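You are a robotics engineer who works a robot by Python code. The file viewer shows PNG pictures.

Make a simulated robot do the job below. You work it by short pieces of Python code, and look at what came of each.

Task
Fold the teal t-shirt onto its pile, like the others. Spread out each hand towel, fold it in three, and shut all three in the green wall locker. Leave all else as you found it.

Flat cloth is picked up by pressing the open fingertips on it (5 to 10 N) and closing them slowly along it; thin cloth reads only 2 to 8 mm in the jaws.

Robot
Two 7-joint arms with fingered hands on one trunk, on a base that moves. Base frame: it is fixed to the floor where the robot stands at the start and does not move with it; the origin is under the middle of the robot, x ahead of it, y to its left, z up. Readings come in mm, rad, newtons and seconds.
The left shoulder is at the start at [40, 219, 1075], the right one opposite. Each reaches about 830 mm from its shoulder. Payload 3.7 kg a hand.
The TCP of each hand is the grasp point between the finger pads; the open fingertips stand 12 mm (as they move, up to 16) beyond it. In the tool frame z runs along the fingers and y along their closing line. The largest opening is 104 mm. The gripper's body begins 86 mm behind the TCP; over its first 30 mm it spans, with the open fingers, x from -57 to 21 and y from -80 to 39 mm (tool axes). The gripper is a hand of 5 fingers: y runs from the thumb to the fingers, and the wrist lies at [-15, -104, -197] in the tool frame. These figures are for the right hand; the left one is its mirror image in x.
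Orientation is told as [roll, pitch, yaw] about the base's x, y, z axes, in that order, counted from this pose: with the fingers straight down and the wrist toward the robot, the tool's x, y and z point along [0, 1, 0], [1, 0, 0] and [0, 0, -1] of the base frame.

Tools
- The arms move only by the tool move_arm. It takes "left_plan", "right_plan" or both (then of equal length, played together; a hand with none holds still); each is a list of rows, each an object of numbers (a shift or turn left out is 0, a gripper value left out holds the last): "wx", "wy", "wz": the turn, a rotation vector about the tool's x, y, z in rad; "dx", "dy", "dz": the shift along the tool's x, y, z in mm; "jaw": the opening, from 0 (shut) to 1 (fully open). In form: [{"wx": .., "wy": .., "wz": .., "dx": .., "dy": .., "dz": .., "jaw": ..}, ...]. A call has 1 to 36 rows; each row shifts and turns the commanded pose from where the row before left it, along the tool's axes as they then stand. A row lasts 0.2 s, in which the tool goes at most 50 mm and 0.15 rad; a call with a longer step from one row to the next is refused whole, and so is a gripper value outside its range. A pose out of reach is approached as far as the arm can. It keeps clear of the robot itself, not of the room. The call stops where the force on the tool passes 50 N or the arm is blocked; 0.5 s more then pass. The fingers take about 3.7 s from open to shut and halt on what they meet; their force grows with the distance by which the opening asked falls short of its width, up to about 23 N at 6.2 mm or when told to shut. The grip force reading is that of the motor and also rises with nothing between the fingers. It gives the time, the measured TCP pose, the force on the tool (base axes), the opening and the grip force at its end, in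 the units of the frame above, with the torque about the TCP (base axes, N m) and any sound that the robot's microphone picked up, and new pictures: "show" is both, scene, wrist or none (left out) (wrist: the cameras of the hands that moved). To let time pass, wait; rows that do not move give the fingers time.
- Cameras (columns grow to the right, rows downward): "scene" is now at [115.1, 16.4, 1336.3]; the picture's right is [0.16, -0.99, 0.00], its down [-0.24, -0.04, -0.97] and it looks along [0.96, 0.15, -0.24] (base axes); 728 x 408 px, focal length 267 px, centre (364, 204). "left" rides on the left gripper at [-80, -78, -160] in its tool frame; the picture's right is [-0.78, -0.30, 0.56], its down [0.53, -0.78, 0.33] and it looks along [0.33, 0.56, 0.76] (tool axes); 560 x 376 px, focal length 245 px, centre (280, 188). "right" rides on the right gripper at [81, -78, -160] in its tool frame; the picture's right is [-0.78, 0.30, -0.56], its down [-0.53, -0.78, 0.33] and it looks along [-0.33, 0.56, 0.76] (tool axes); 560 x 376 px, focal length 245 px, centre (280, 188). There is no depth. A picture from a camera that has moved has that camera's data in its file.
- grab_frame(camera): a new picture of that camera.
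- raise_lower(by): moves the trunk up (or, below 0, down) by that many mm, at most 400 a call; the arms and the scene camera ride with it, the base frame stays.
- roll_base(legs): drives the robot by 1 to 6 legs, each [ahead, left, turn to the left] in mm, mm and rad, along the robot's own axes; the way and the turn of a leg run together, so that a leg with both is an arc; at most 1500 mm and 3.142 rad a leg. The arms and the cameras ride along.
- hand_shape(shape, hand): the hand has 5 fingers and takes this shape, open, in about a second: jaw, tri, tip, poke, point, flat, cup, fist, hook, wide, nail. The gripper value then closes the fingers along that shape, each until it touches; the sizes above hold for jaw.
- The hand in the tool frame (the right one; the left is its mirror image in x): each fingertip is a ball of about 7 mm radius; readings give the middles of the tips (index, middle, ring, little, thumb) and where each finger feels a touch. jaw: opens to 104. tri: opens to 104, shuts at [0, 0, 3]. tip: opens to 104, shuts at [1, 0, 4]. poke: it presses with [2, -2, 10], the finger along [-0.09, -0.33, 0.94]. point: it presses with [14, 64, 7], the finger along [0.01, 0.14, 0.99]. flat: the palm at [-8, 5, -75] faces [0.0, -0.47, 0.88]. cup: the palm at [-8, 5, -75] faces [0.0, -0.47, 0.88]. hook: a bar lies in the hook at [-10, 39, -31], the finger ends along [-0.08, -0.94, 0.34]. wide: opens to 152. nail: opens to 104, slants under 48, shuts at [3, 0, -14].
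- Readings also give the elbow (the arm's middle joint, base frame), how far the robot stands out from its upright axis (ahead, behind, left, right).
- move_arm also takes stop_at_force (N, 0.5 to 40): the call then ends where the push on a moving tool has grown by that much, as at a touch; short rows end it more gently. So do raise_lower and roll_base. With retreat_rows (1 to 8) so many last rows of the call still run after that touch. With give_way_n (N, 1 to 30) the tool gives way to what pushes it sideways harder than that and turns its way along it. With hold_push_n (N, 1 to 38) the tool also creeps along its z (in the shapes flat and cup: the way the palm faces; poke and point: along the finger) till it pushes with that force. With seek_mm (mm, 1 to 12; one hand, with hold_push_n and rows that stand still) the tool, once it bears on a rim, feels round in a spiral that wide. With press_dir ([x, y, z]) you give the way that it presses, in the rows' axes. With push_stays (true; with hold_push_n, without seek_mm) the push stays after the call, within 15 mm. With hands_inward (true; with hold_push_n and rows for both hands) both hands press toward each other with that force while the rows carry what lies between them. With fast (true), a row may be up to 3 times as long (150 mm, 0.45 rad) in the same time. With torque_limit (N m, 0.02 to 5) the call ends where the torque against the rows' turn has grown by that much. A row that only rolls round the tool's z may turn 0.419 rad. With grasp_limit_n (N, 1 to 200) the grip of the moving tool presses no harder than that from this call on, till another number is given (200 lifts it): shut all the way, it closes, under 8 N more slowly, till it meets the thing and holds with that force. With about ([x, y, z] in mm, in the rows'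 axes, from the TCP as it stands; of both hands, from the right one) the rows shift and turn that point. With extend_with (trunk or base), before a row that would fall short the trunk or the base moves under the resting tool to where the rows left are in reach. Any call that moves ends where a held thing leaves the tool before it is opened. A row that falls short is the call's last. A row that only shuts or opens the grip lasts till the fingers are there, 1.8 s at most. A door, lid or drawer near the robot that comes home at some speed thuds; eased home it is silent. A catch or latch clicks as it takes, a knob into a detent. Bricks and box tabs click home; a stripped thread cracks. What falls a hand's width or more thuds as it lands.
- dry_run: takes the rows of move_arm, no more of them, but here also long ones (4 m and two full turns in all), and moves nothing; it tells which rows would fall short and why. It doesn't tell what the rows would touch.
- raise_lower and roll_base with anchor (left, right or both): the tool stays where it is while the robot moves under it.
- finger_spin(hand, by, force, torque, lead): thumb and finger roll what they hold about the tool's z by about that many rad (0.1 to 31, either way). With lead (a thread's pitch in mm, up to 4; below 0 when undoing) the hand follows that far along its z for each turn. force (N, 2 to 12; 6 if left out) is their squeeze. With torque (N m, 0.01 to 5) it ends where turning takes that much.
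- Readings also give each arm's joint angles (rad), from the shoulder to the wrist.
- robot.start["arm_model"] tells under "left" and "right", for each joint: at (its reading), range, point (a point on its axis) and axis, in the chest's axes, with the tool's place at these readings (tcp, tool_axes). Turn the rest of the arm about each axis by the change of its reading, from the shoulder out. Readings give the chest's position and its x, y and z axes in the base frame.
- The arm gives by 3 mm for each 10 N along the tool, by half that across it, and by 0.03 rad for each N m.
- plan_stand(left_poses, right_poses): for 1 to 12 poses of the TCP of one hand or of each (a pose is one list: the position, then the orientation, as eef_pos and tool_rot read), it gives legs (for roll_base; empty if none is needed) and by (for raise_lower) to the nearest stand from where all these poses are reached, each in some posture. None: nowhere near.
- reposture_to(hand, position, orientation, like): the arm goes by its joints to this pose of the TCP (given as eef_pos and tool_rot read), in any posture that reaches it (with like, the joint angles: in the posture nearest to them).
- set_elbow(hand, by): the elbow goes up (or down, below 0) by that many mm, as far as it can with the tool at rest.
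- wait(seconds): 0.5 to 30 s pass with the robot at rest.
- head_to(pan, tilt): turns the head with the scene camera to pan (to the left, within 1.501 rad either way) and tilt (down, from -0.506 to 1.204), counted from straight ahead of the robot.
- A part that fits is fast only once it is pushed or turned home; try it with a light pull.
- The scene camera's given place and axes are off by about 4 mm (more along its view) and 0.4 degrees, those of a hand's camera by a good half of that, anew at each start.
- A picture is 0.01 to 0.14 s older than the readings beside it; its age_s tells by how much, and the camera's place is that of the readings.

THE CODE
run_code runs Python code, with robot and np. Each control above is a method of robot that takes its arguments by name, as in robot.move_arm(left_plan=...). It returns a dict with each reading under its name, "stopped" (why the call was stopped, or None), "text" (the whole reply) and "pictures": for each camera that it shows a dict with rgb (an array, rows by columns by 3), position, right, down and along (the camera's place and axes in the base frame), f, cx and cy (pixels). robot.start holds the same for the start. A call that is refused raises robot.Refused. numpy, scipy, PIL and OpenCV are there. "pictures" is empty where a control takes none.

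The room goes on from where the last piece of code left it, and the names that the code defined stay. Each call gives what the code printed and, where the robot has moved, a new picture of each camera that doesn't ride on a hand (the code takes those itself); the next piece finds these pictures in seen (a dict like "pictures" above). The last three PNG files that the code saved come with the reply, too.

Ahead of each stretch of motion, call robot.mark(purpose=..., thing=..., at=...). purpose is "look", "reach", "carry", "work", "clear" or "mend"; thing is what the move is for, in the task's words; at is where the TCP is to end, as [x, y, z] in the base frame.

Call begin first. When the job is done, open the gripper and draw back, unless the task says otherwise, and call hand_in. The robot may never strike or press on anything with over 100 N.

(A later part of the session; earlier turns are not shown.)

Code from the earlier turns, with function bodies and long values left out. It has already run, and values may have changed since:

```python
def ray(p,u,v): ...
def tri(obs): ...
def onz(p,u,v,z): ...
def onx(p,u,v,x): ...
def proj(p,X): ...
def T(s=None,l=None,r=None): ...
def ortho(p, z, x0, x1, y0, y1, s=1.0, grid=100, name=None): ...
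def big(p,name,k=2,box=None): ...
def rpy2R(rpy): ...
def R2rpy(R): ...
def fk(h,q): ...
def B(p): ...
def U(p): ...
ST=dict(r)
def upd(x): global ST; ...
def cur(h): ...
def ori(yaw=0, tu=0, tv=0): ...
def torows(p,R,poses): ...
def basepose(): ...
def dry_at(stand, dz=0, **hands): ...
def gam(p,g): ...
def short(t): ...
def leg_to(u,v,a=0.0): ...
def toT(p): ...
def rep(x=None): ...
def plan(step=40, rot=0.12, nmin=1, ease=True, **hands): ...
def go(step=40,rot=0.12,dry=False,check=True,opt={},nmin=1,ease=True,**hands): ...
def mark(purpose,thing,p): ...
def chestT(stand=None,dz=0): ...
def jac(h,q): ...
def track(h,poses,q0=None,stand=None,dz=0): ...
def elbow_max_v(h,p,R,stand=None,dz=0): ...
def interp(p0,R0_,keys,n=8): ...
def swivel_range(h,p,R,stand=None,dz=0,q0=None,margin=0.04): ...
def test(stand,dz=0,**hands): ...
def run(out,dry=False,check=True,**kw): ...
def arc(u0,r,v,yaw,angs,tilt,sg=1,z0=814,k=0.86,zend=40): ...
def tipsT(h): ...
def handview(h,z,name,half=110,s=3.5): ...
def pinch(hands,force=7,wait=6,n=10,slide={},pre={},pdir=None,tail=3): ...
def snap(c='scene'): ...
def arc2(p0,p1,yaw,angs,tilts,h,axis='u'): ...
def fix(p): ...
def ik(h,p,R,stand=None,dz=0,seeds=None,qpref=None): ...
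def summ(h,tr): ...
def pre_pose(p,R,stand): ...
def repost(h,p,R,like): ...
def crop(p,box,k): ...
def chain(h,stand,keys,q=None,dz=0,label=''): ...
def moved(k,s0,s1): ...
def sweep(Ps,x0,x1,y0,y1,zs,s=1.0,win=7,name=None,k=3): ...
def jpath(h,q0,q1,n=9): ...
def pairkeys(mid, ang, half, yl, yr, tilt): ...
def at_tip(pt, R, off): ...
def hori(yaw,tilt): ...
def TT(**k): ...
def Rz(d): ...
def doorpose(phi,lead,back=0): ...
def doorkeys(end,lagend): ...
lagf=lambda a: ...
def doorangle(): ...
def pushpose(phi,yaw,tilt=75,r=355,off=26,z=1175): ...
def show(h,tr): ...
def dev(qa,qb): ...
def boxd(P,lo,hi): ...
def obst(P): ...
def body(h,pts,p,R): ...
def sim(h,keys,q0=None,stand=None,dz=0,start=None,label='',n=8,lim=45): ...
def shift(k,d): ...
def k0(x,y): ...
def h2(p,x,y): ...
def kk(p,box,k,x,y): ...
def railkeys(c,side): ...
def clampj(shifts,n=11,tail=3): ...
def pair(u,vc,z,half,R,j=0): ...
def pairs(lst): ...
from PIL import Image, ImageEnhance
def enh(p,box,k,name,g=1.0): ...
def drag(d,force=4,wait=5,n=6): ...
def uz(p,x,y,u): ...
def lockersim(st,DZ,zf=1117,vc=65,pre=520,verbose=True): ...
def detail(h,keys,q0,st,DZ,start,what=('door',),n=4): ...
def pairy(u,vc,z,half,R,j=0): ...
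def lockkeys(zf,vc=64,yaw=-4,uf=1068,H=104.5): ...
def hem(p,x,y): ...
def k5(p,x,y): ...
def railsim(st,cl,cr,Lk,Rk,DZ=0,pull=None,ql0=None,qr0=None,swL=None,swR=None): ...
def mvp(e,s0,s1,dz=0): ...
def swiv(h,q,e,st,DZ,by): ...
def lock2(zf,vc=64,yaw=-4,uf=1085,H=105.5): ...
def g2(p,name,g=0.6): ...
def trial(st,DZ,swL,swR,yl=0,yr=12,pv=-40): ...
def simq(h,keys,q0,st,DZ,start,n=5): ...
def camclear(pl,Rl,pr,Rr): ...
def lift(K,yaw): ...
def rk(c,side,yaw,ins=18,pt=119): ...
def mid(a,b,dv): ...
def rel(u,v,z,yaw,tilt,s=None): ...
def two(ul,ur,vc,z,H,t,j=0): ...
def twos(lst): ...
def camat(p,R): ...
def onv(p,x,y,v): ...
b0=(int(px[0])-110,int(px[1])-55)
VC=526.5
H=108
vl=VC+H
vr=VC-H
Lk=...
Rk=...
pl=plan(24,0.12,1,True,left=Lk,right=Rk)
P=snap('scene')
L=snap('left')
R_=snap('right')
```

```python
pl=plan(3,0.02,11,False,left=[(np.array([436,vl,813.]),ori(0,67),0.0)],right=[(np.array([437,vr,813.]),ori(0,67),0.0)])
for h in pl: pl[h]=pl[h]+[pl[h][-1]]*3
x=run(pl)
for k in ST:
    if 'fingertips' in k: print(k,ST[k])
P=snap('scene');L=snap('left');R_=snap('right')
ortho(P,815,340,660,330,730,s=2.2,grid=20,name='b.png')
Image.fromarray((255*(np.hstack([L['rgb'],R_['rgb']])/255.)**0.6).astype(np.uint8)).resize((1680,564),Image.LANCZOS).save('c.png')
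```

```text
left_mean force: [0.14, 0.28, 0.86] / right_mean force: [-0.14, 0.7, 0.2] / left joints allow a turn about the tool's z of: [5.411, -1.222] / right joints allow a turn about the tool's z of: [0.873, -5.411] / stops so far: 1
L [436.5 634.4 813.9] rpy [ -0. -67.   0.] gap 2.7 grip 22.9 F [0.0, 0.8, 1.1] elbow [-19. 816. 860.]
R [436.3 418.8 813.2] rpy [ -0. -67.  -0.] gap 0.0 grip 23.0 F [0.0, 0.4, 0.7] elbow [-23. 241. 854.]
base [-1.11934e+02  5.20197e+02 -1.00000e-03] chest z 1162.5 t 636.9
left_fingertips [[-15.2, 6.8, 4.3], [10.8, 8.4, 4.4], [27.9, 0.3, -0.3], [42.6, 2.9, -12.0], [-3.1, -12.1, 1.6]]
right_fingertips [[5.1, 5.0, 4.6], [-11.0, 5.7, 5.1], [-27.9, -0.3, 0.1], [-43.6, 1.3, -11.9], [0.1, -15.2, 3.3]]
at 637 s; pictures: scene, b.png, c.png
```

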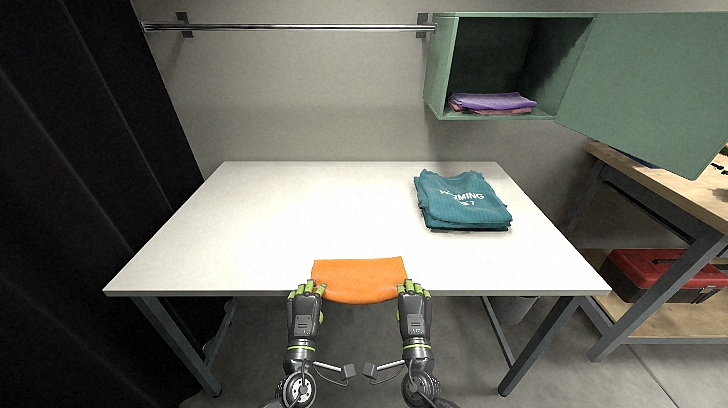

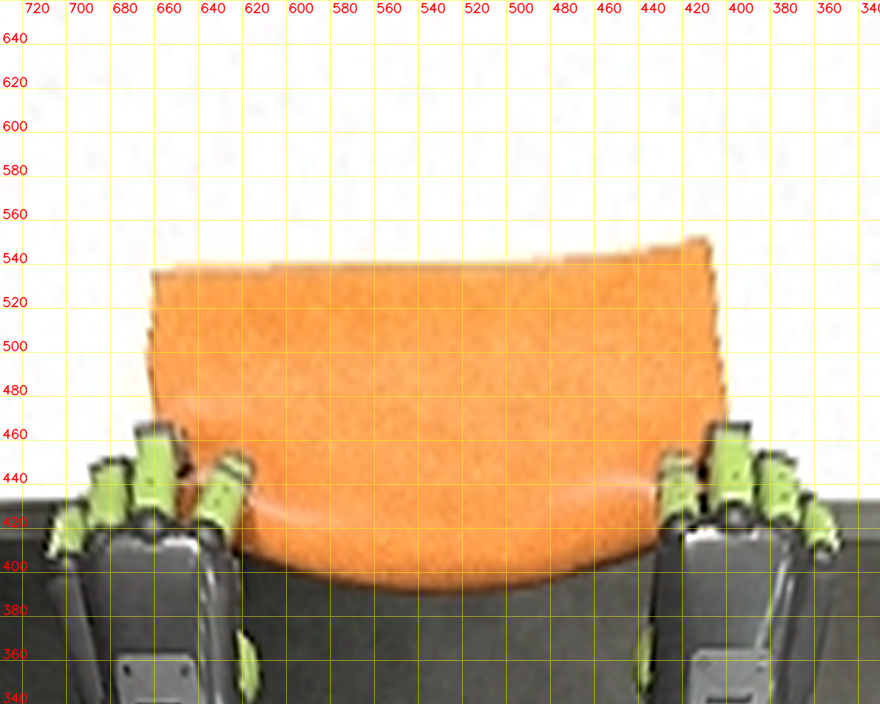

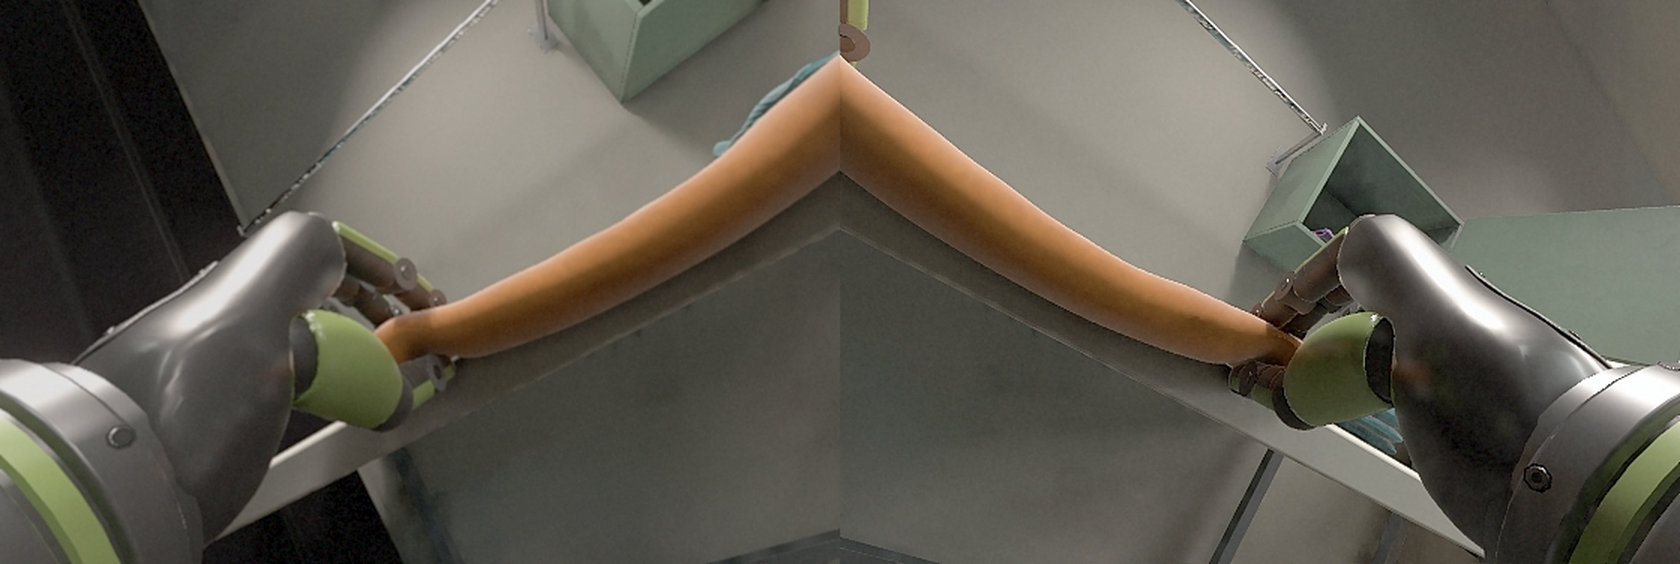

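```python
Lk,Rk=pairs([(440,VC,835,108,ori(0,68)),(470,VC,880,107.5,ori(0,70)),(496,VC-4,940,107,ori(0,72)),(486,VC-40,1090,106.5,ori(0,74)),(453,425,1292,106,hori(-2,78))])
sim('left',Lk);sim('right',Rk)
mark('carry','orange hand towel',np.array([975,-41,1192.]))
x=go(step=30,left=Lk,right=Rk)
print(ST['right_joint angles'],ST['left_joint angles'])
for k in ST:
    if 'fingertips' in k: print(k,ST[k])
P=snap('scene');L=snap('left');R_=snap('right')
enh(P,(300,20,600,220),4,'a.png',0.8)
Image.fromarray((255*(np.hstack([L['rgb'],R_['rgb']])/255.)**0.6).astype(np.uint8)).resize((1680,564),Image.LANCZOS).save('c.png')
```

```text
left err 0.0 margins [1.28 0.32 1.86 0.51 1.05 0.94 0.92] q_end [ 0.91 -0.08 -0.61  1.98 -0.62 -1.07  0.59] elbow end [188. 703. 984.] max v 819.0 min z 860.0
       near: {'table': (40, 'thumb')}
   right err 0.001 margins [1.25 0.51 1.91 0.33 0.97 0.98 0.91] q_end [ 0.87  0.49 -0.38  2.18 -0.21 -1.02  0.69] elbow end [156. 158. 995.] max v 275.0 min z 854.0
       near: {'table': (40, 'thumb')}
    left joints allow a turn about the tool's z of: [5.236, -1.047] / right joints allow a turn about the tool's z of: [1.571, -5.236] / stops so far: 1
L [ 452.   531.1 1291.6] rpy [  1. -78.  -3.] gap 0.0 grip 22.6 F [0.0, 0.4, -0.8] elbow [ 218.  770. 1033.]
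R [ 456.2  319.8 1290.6] rpy [ -1. -78.  -1.] gap 0.0 grip 23.3 F [-0.6, 0.5, -0.2] elbow [ 157.  145. 1004.]
base [-1.11934e+02  5.20197e+02 -1.00000e-03] chest z 1162.4 t 642.1
[0.902, 0.522, -0.433, 2.182, -0.222, -1.044, 0.745] [1.103, 0.157, -0.822, 2.009, -0.541, -1.255, 0.86]
left_fingertips [[-8.1, 9.1, 6.0], [11.1, 8.2, 6.8], [27.9, 0.3, -0.3], [42.0, 0.3, -12.3], [-1.2, -11.2, 2.1]]
right_fingertips [[5.7, 6.8, 4.8], [-14.4, 6.9, 6.3], [-28.2, 1.2, 0.9], [-43.6, 1.3, -11.9], [-0.6, -13.5, 3.5]]
at 642 s; pictures: scene, a.png, c.png
```

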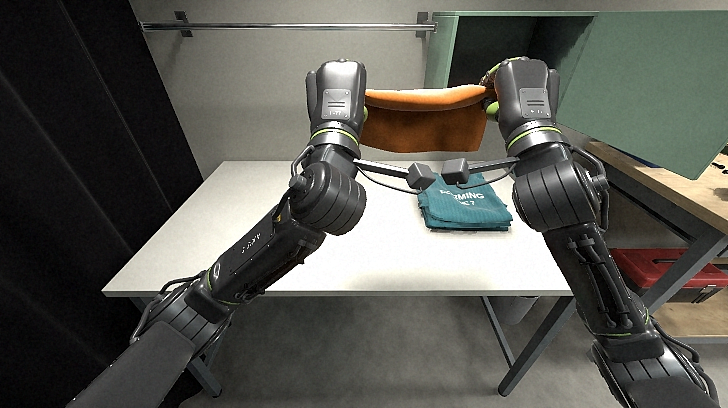

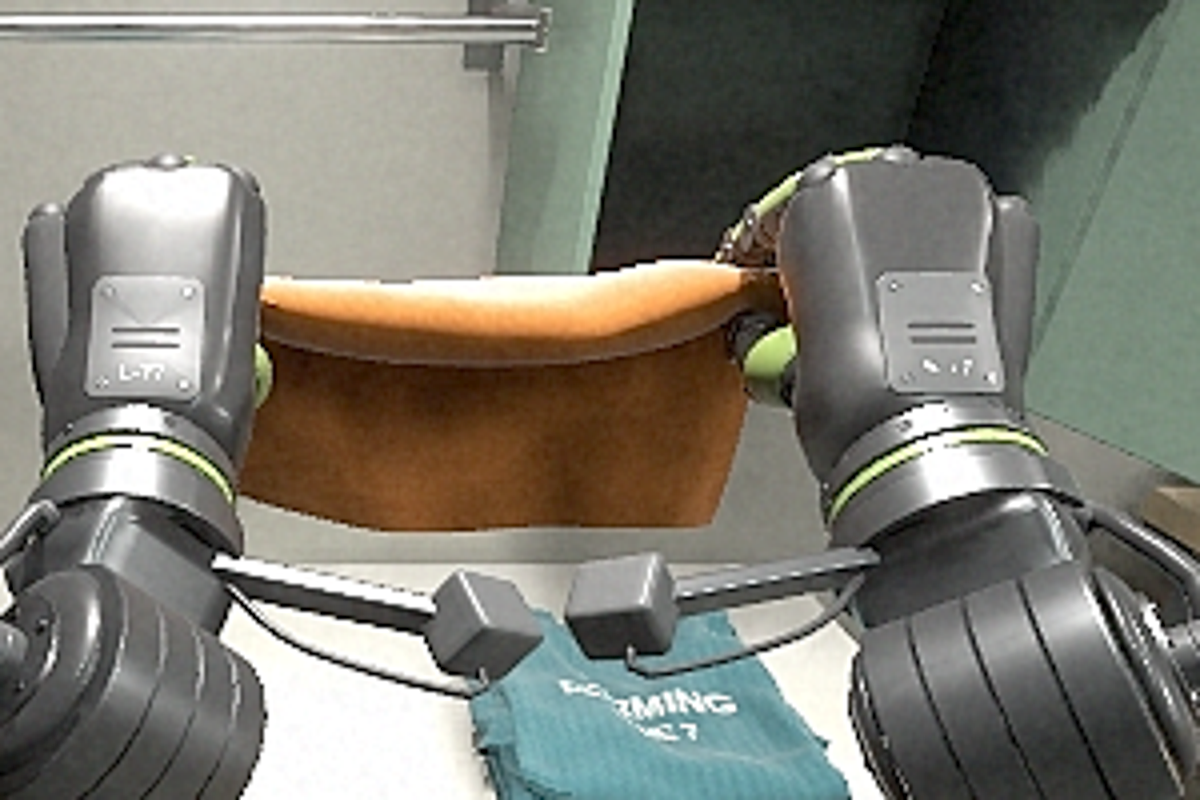

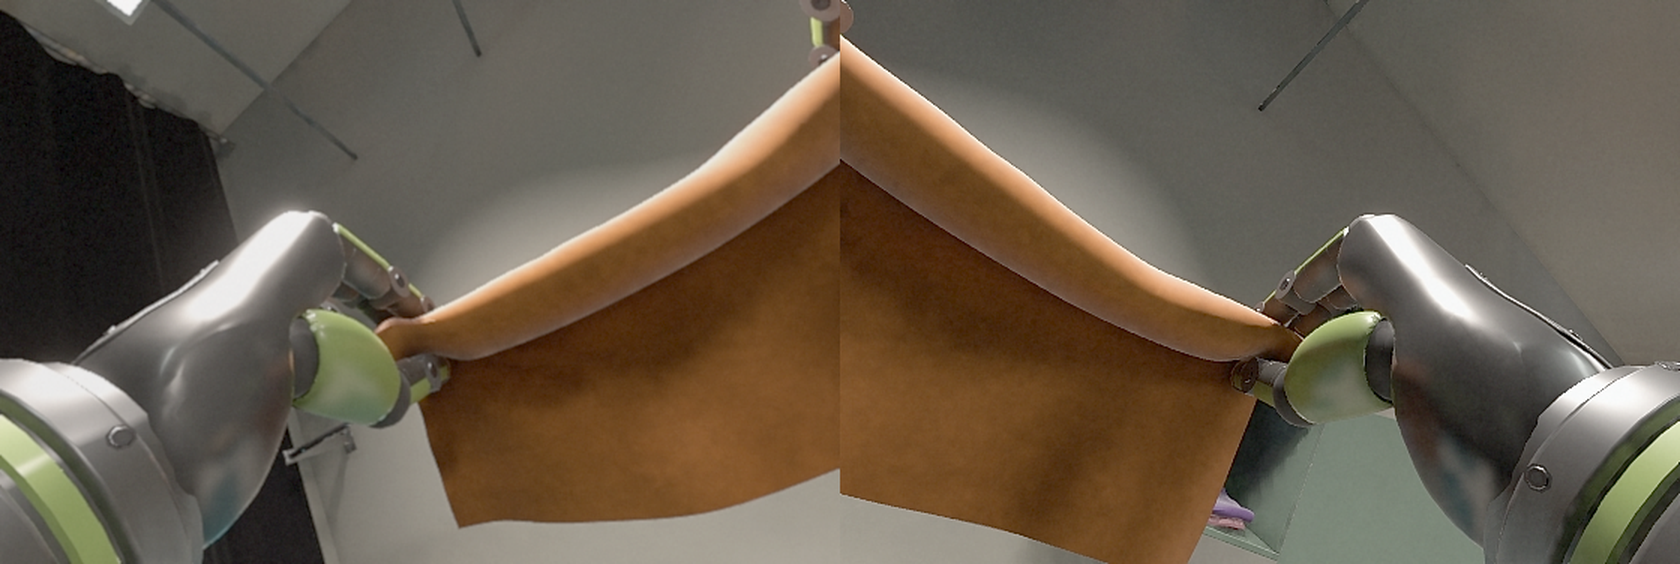

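```python
for by in (-50,-55,-60): print(by,swiv('right',ST['right_joint angles'],cur('right'),basepose(),0,by))
x=rep(robot.set_elbow(hand='right',by=-57))
print(ST['right_joint angles'])
s0=basepose(); st=(286,200,0.0); yw=-3;H=106
K=pairs([(878,72,1292,H,hori(yw,78)),(960,65,1291,H,hori(yw,78)),(1085,65,1288,H,hori(yw,77)),(1096,65,1255,H,hori(yw,74)),(1055,65,1247,H,hori(yw,70)),(1015,65,1228,H,hori(yw,62)),(978,65,1195,H,hori(yw,48)),(920,65,1198,H,hori(yw,54))])
sim('right',K[1],stand=st,start=mvp(cur('right'),s0,st),label='lock ',lim=60)
sim('left',K[0],stand=st,start=mvp(cur('left'),s0,st),label='lock ',lim=60)
bx=(300,20,600,220)
for u in (440,450,460,470): print(u,onx(P,*kk(P,bx,4,712,525)[1:],u).round(),onx(P,*kk(P,bx,4,400,530)[1:],u).round(),onx(L,459/1.5,527/1.5,u).round())
```

```text
-50 (array([ 0.776402  ,  0.15344515, -0.13273595,  2.17075445, -0.12131115,
       -0.94981813,  0.24251442]), array([161.93354698, 255.71635505, 953.02251609]))
-55 (array([ 0.76452987,  0.03731101, -0.05938592,  2.17074716, -0.08665283,
       -0.93643809,  0.08855911]), array([161.7450553 , 290.94505462, 948.1138366 ]))
-60 (array([ 0.76354061,  0.02070628, -0.04908585,  2.17074609, -0.08149087,
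       -0.93488821,  0.06646466]), array([161.63498622, 296.00570903, 947.80128887]))
    stops so far: 1
L [ 452.4  532.  1291.1] rpy [  1. -78.  -3.] gap 0.0 grip 23.1 F [-0.1, 0.1, -1.1] elbow [ 218.  770. 1033.]
R [ 456.4  321.  1291.3] rpy [ -1. -78.  -0.] gap 0.0 grip 23.3 F [-0.5, 0.5, 0.0] elbow [164. 266. 952.]
base [-1.11934e+02  5.20197e+02 -1.00000e-03] chest z 1162.4 t 643.5
[0.778, 0.103, -0.122, 2.18, -0.126, -0.96, 0.194]
lock    right err 0.002 margins [1.78 0.49 2.46 0.35 2.74 0.83 2.8 ] q_end [ 0.83  0.22 -0.08  1.94  0.05 -1.17  0.18] elbow end [569. -85. 969.] max v -44.0 min z 952.0
       near: {'door': (2, 'wrist'), 'lockR': (10, 'wrist'), 'lockB': (31, 'wrist'), 'lockT': (16, 'fing')}
lock    left err 0.002 margins [1.5  0.21 1.71 0.52 1.87 0.7  1.35] q_end [ 1.14  0.02 -0.81  1.67 -0.28 -1.31  0.83] elbow end [ 620.  411. 1044.] max v 448.0 min z 1034.0
       near: {'lockL': (-10, 'wrist'), 'lockB': (30, 'wrist'), 'lockT': (16, 'fing'), 'rail': (30, 'fing')}
440 [ 440.  315. 1195.] [ 440.  452. 1193.] [ 440.  547. 1215.]
450 [ 450.  311. 1191.] [ 450.  451. 1188.] [ 450.  553. 1213.]
460 [ 460.  306. 1186.] [ 460.  450. 1184.] [ 460.  558. 1211.]
470 [ 470.  301. 1182.] [ 470.  448. 1179.] [ 470.  564. 1208.]
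at 644 s; pictures: scene
```

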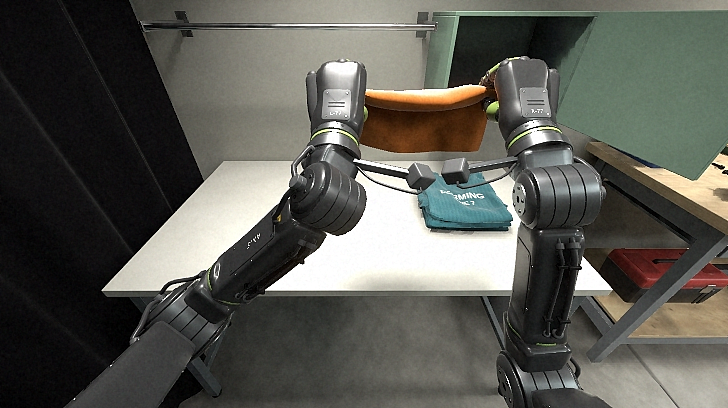

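```python
x=rep(robot.roll_base(legs=[leg_to(288,198,0.0)]))
P=snap('scene');L=snap('left');R_=snap('right')
enh(P,(290,0,600,200),4,'c.png',0.6)
Image.fromarray((255*(np.hstack([L['rgb'],R_['rgb']])/255.)**0.6).astype(np.uint8)).resize((1680,564),Image.LANCZOS).save('b.png')
for X in ([908,251,1388],[908,-122,1388],[908,251,1117],[908,-122,1117]): print(X,((proj(P,X)-[290,0])*4).round())
```

```text
stops so far: 1
L [ 852.   214.6 1292. ] rpy [  0. -78.  -2.] gap 0.0 grip 22.3 F [0.0, 0.2, -0.8] elbow [ 618.  451. 1033.]
R [ 857.1    3.6 1292.8] rpy [ -1. -78.  -0.] gap 0.0 grip 22.5 F [-0.5, 0.6, -0.1] elbow [567. -54. 952.]
base [2.88002e+02 1.92078e+02 3.00000e-03] chest z 1162.4 t 646.8
[908, 251, 1388] [160.  68.]
[908, -122, 1388] [1126.   68.]
[908, 251, 1117] [198. 689.]
[908, -122, 1117] [897. 690.]
at 647 s; pictures: scene, c.png, b.png
```

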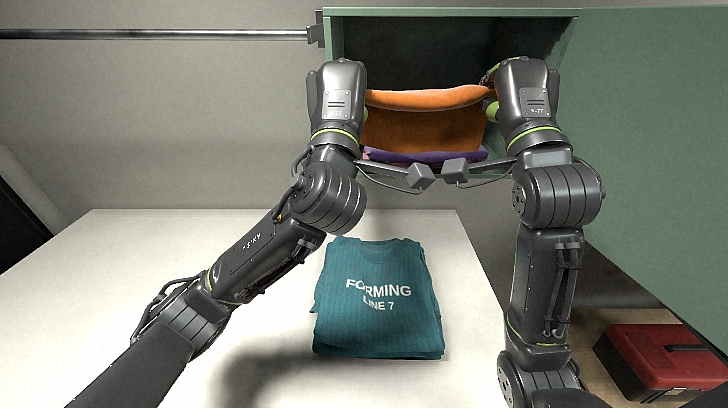

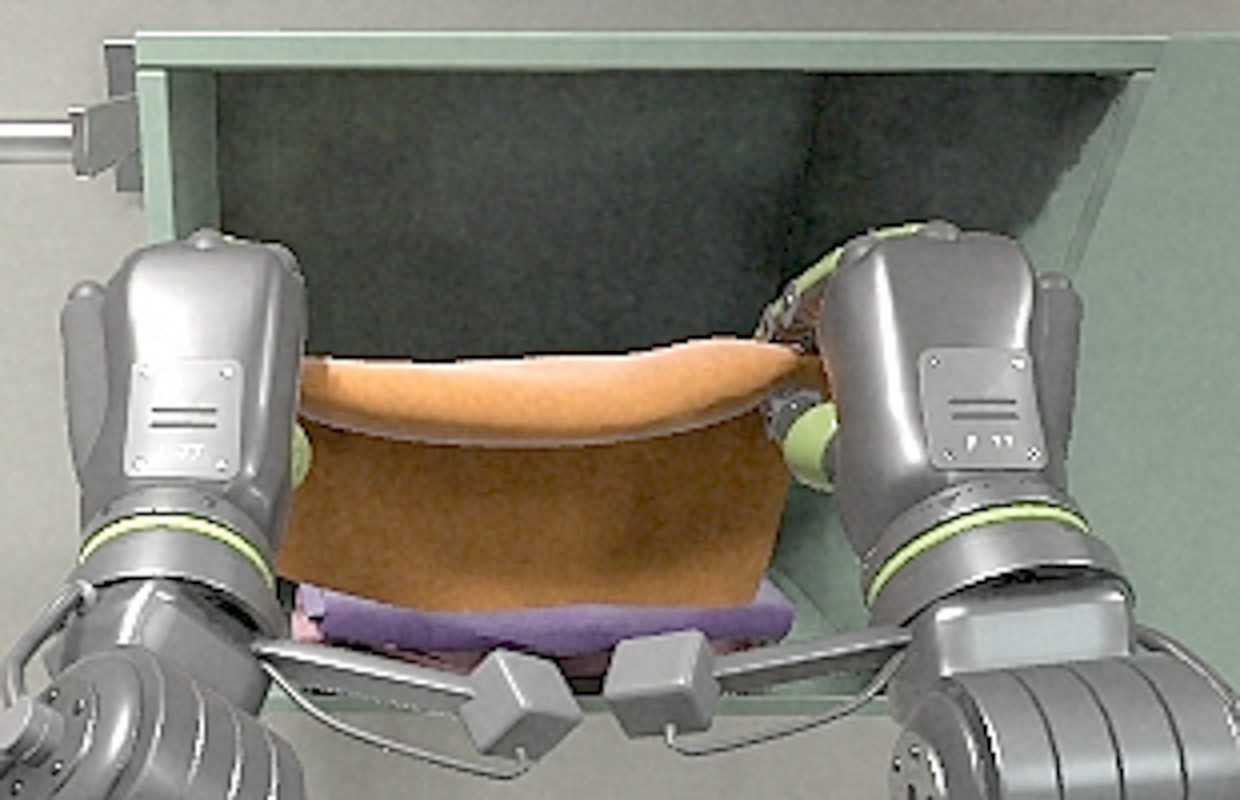

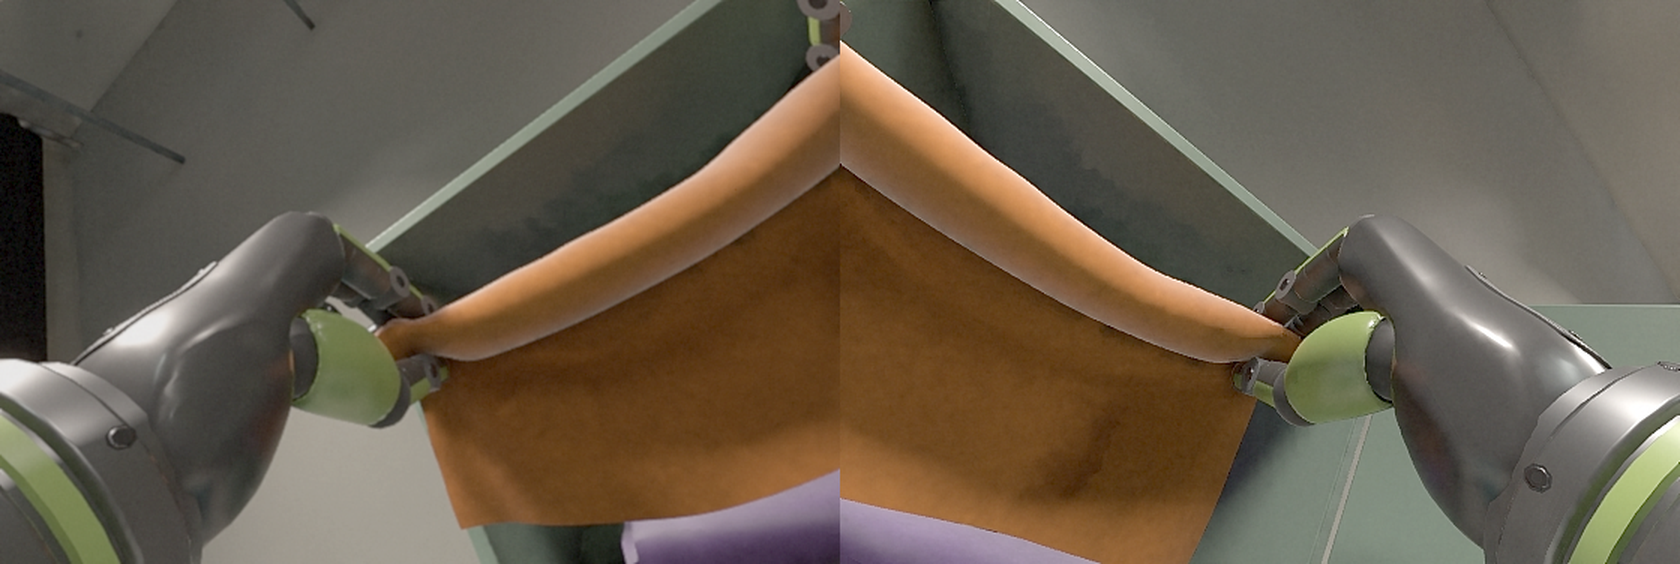

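```python
yw=-3;H=106
Lk,Rk=pairs([(872,74,1291,H,hori(yw,78)),(950,64,1290,H,hori(yw,78)),(1070,64,1286,H,hori(yw,77)),(1098,64,1272,H,hori(yw,75)),(1098,64,1250,H,hori(yw,74))])
sim('right',Rk,label='lock ',lim=60);sim('left',Lk,label='lock ',lim=60)
for r in detail('left',Lk[:2],None,None,0,cur('left'),what=('lockL',),n=4): print(r[0],r[2])
x=go(step=15,left=Lk,right=Rk)
P=snap('scene');L=snap('left');R_=snap('right')
enh(P,(290,0,600,200),4,'c.png',0.6)
g2(L,'a.png');g2(R_,'b.png')
```

```text
lock    right err 0.002 margins [1.77 0.47 2.44 0.35 2.7  1.06 2.78] q_end [ 1.16  0.07 -0.05  1.02 -0.16 -0.24  0.22] elbow end [ 627.  -47. 1055.] max v -47.0 min z 953.0
       near: {'door': (1, 'wrist'), 'lockR': (8, 'wrist'), 'lockB': (25, 'wrist'), 'lockT': (18, 'fing')}
lock    left err 0.002 margins [1.49 0.22 1.72 0.52 1.87 0.77 1.35] q_end [ 1.44 -0.17 -0.82  0.59 -0.99 -0.52  1.64] elbow end [ 636.  344. 1136.] max v 448.0 min z 1033.0
       near: {'lockL': (-10, 'wrist'), 'lockB': (25, 'wrist'), 'lockT': (18, 'fing'), 'rail': (32, 'fing')}
[857, 206, 1292] {'lockL': (60, 'fing')}
[862, 197, 1292] {'lockL': (55, 'fing')}
[867, 189, 1291] {'lockL': (51, 'fing')}
[872, 180, 1291] {'lockL': (48, 'fing')}
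[892, 178, 1291] {'lockL': (32, 'fing')}
[911, 175, 1290] {'lockL': (18, 'fing')}
[930, 172, 1290] {'lockL': (13, 'fing')}
[950, 170, 1290] {'lockL': (15, 'fing')}
    left joints allow a turn about the tool's z of: [1.222, -0.349] / right joints allow a turn about the tool's z of: [0.524, -1.571] / stops so far: 1
L [1099.5  167.9 1249.1] rpy [  0. -74.  -3.] gap 0.0 grip 22.5 F [0.1, 0.2, -1.2] elbow [ 645.  369. 1164.]
R [1099.   -43.5 1249. ] rpy [  0. -74.  -3.] gap 0.0 grip 23.0 F [-0.4, 0.5, -0.1] elbow [ 626.  -59. 1051.]
base [2.88002e+02 1.92078e+02 3.00000e-03] chest z 1163.0 t 653.1
at 654 s; pictures: scene, c.png, a.png, b.png
```

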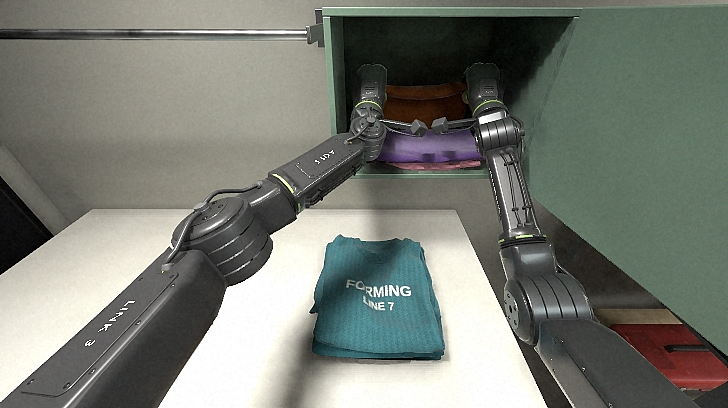

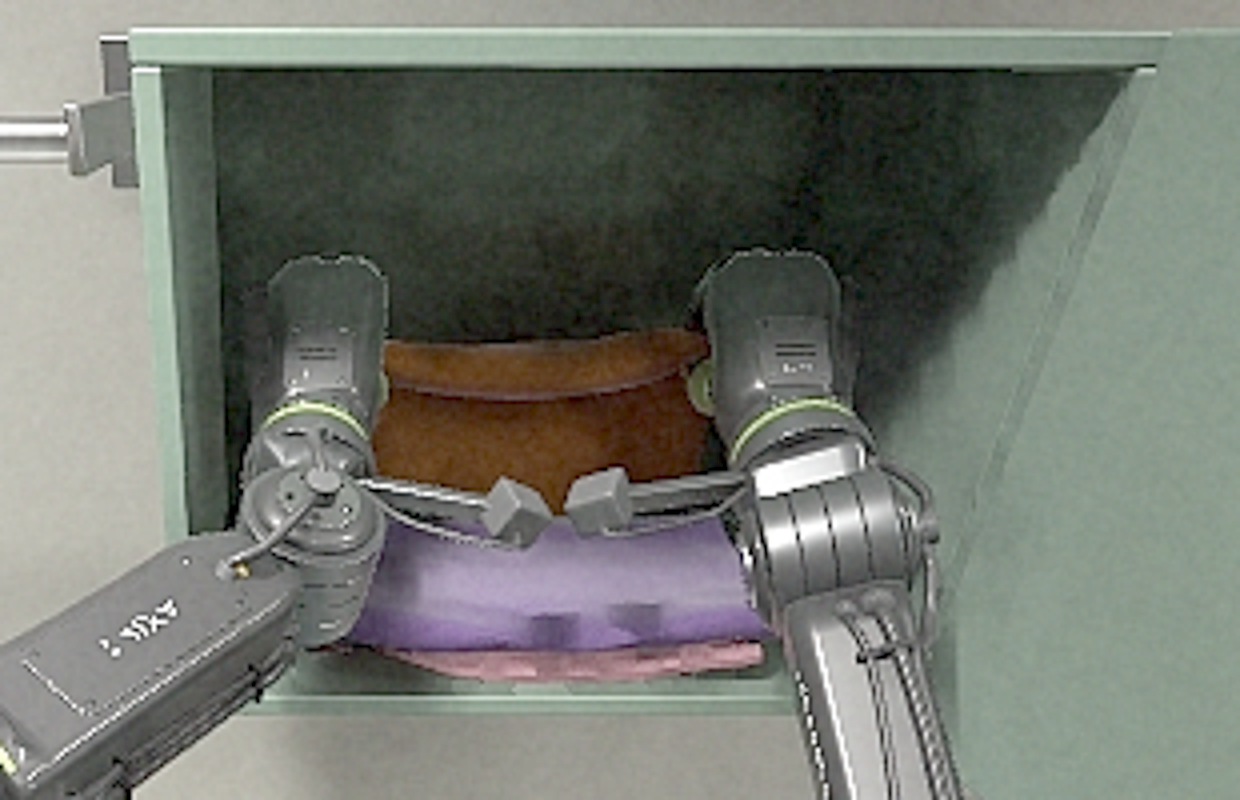

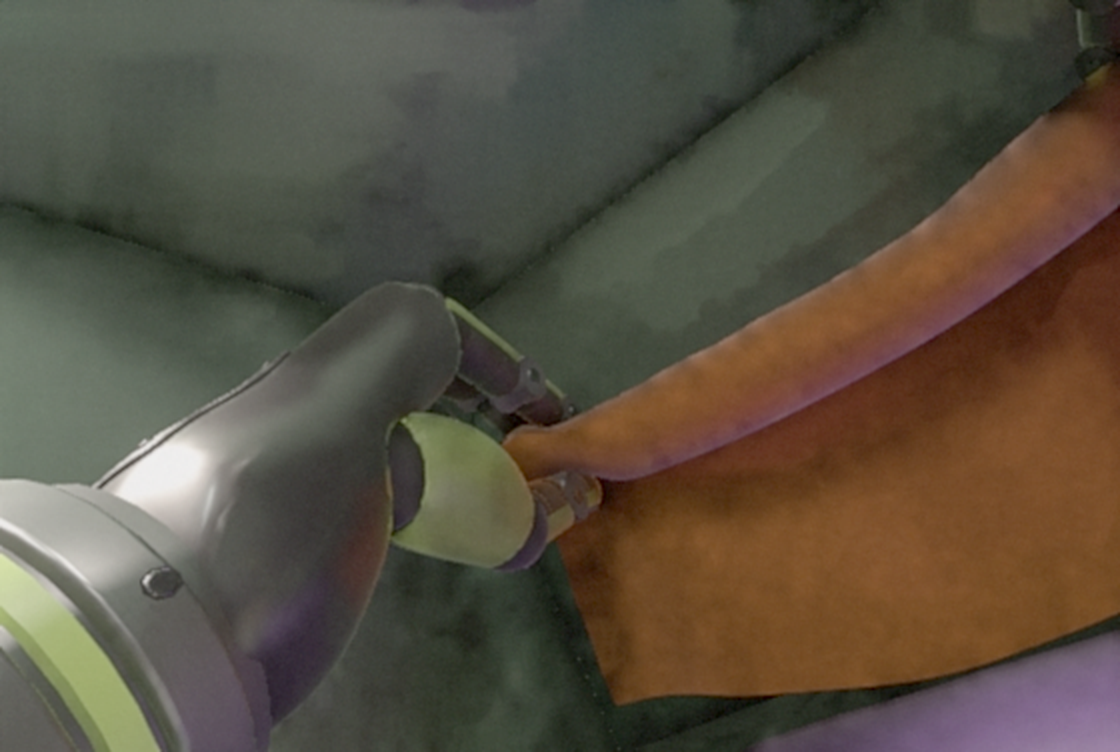

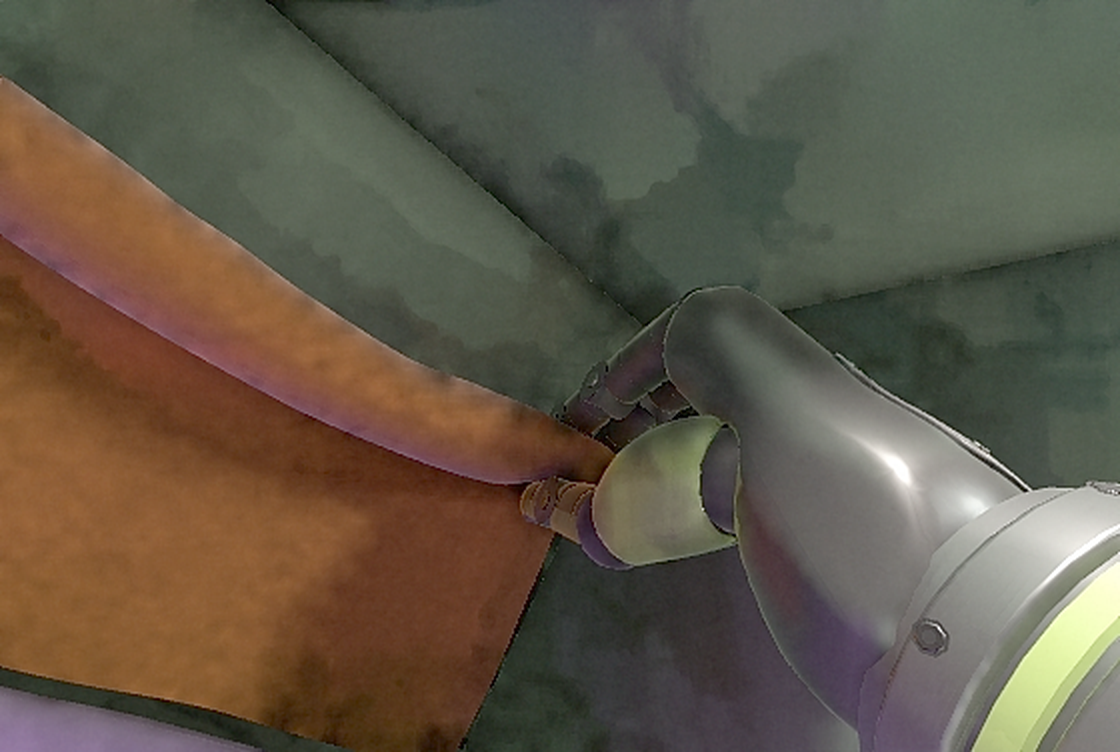

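```python
Lk,Rk=pairs([(1090,64,1240,H,hori(yw,73)),(1060,64,1237,H,hori(yw,70)),(1026,64,1224,H,hori(yw,62))])
x=go(step=11,left=Lk,right=Rk)
P=snap('scene');L=snap('left');R_=snap('right')
enh(P,(290,0,600,200),4,'c.png',0.6)
g2(L,'a.png');g2(R_,'b.png')
```

```text
left joints allow a turn about the tool's z of: [1.222, -1.222] / right joints allow a turn about the tool's z of: [2.618, -2.443] / stops so far: 1
L [1026.5  170.9 1223.7] rpy [  0. -62.  -3.] gap 0.0 grip 22.6 F [-0.2, 0.0, -0.9] elbow [ 647.  440. 1159.]
R [1026.1  -41.9 1224.1] rpy [ -0. -62.  -3.] gap 0.0 grip 22.6 F [-0.2, 0.7, -0.1] elbow [ 603.  -94. 1014.]
base [2.88002e+02 1.92078e+02 3.00000e-03] chest z 1162.1 t 656.7
at 657 s; pictures: scene, c.png, a.png, b.png
```

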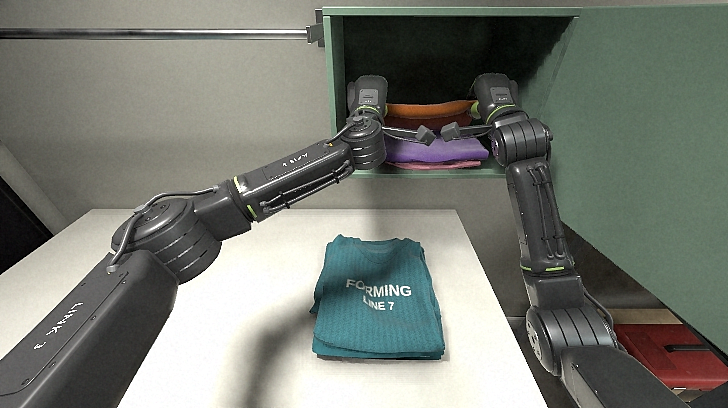

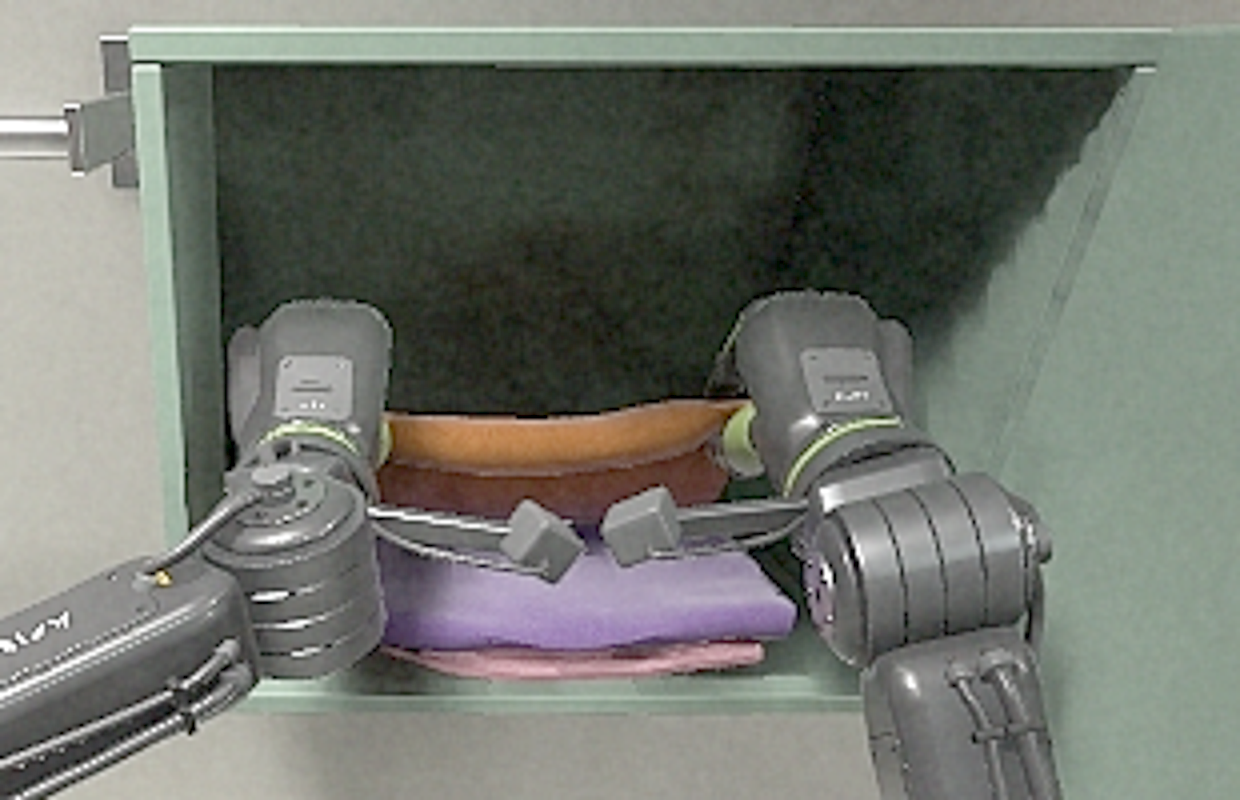

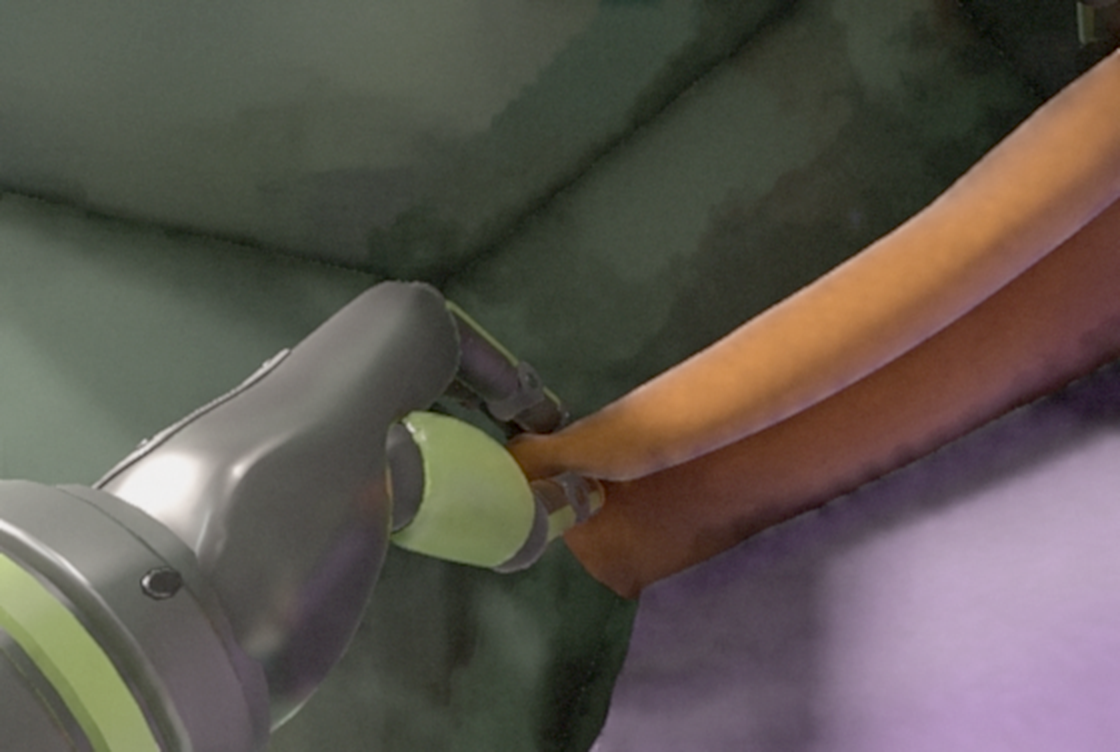

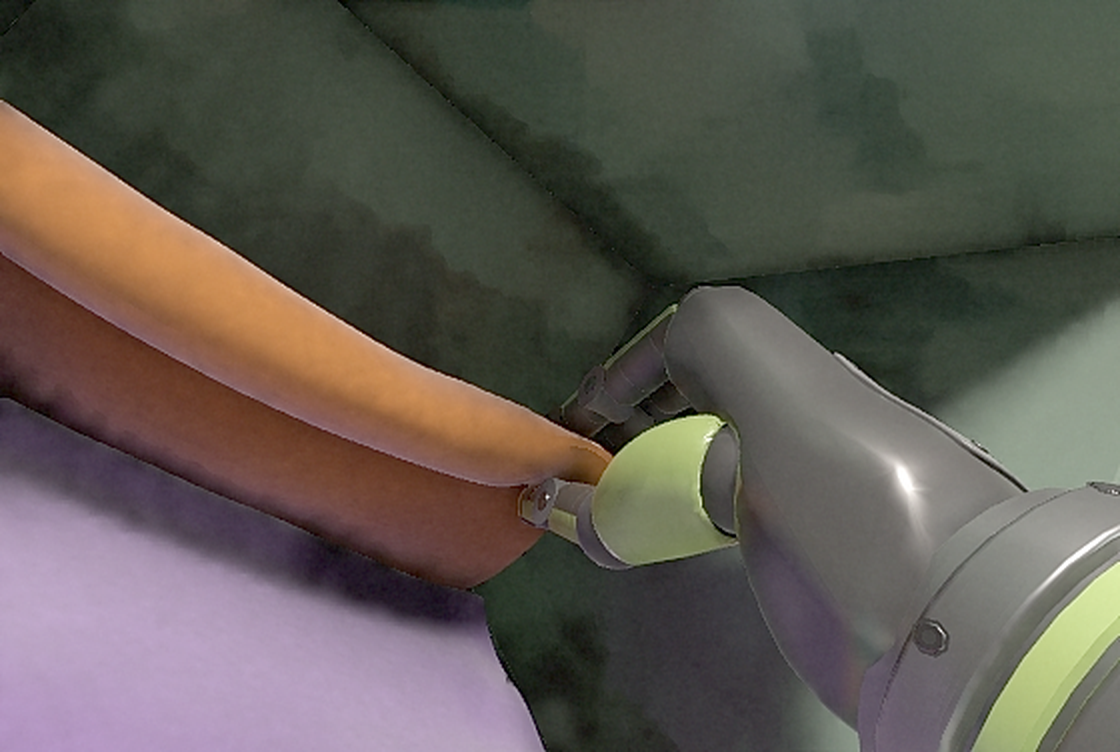

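```python
Lk,Rk=pairs([(1005,64,1208,H,hori(yw,55)),(988,64,1192,H,hori(yw,48))])
x=go(step=10,left=Lk,right=Rk)
P=snap('scene');L=snap('left');R_=snap('right')
enh(P,(290,0,600,200),4,'c.png',0.6)
g2(L,'a.png');g2(R_,'b.png')
print(tipsT('left').round(),tipsT('right').round())
```

```text
left joints allow a turn about the tool's z of: [1.047, -1.396] / right joints allow a turn about the tool's z of: [2.618, -2.269] / stops so far: 1
L [ 987.6  168.9 1192.2] rpy [ -0. -48.  -3.] gap 0.0 grip 22.9 F [-0.1, 0.3, -0.5] elbow [ 646.  451. 1167.]
R [ 987.8  -42.4 1192.5] rpy [ -0. -48.  -3.] gap 0.0 grip 23.2 F [-0.4, 0.6, 0.0] elbow [ 600. -106. 1016.]
base [2.87999e+02 1.91978e+02 3.00000e-03] chest z 1163.1 t 658.5
[[ 995.  162. 1194.]
 [ 996.  178. 1193.]
 [ 989.  197. 1192.]
 [ 981.  211. 1200.]
 [ 982.  169. 1178.]] [[ 995.  -37. 1193.]
 [ 994.  -57. 1193.]
 [ 987.  -71. 1191.]
 [ 978.  -85. 1202.]
 [ 981.  -42. 1178.]]
at 659 s; pictures: scene, c.png, a.png, b.png
```

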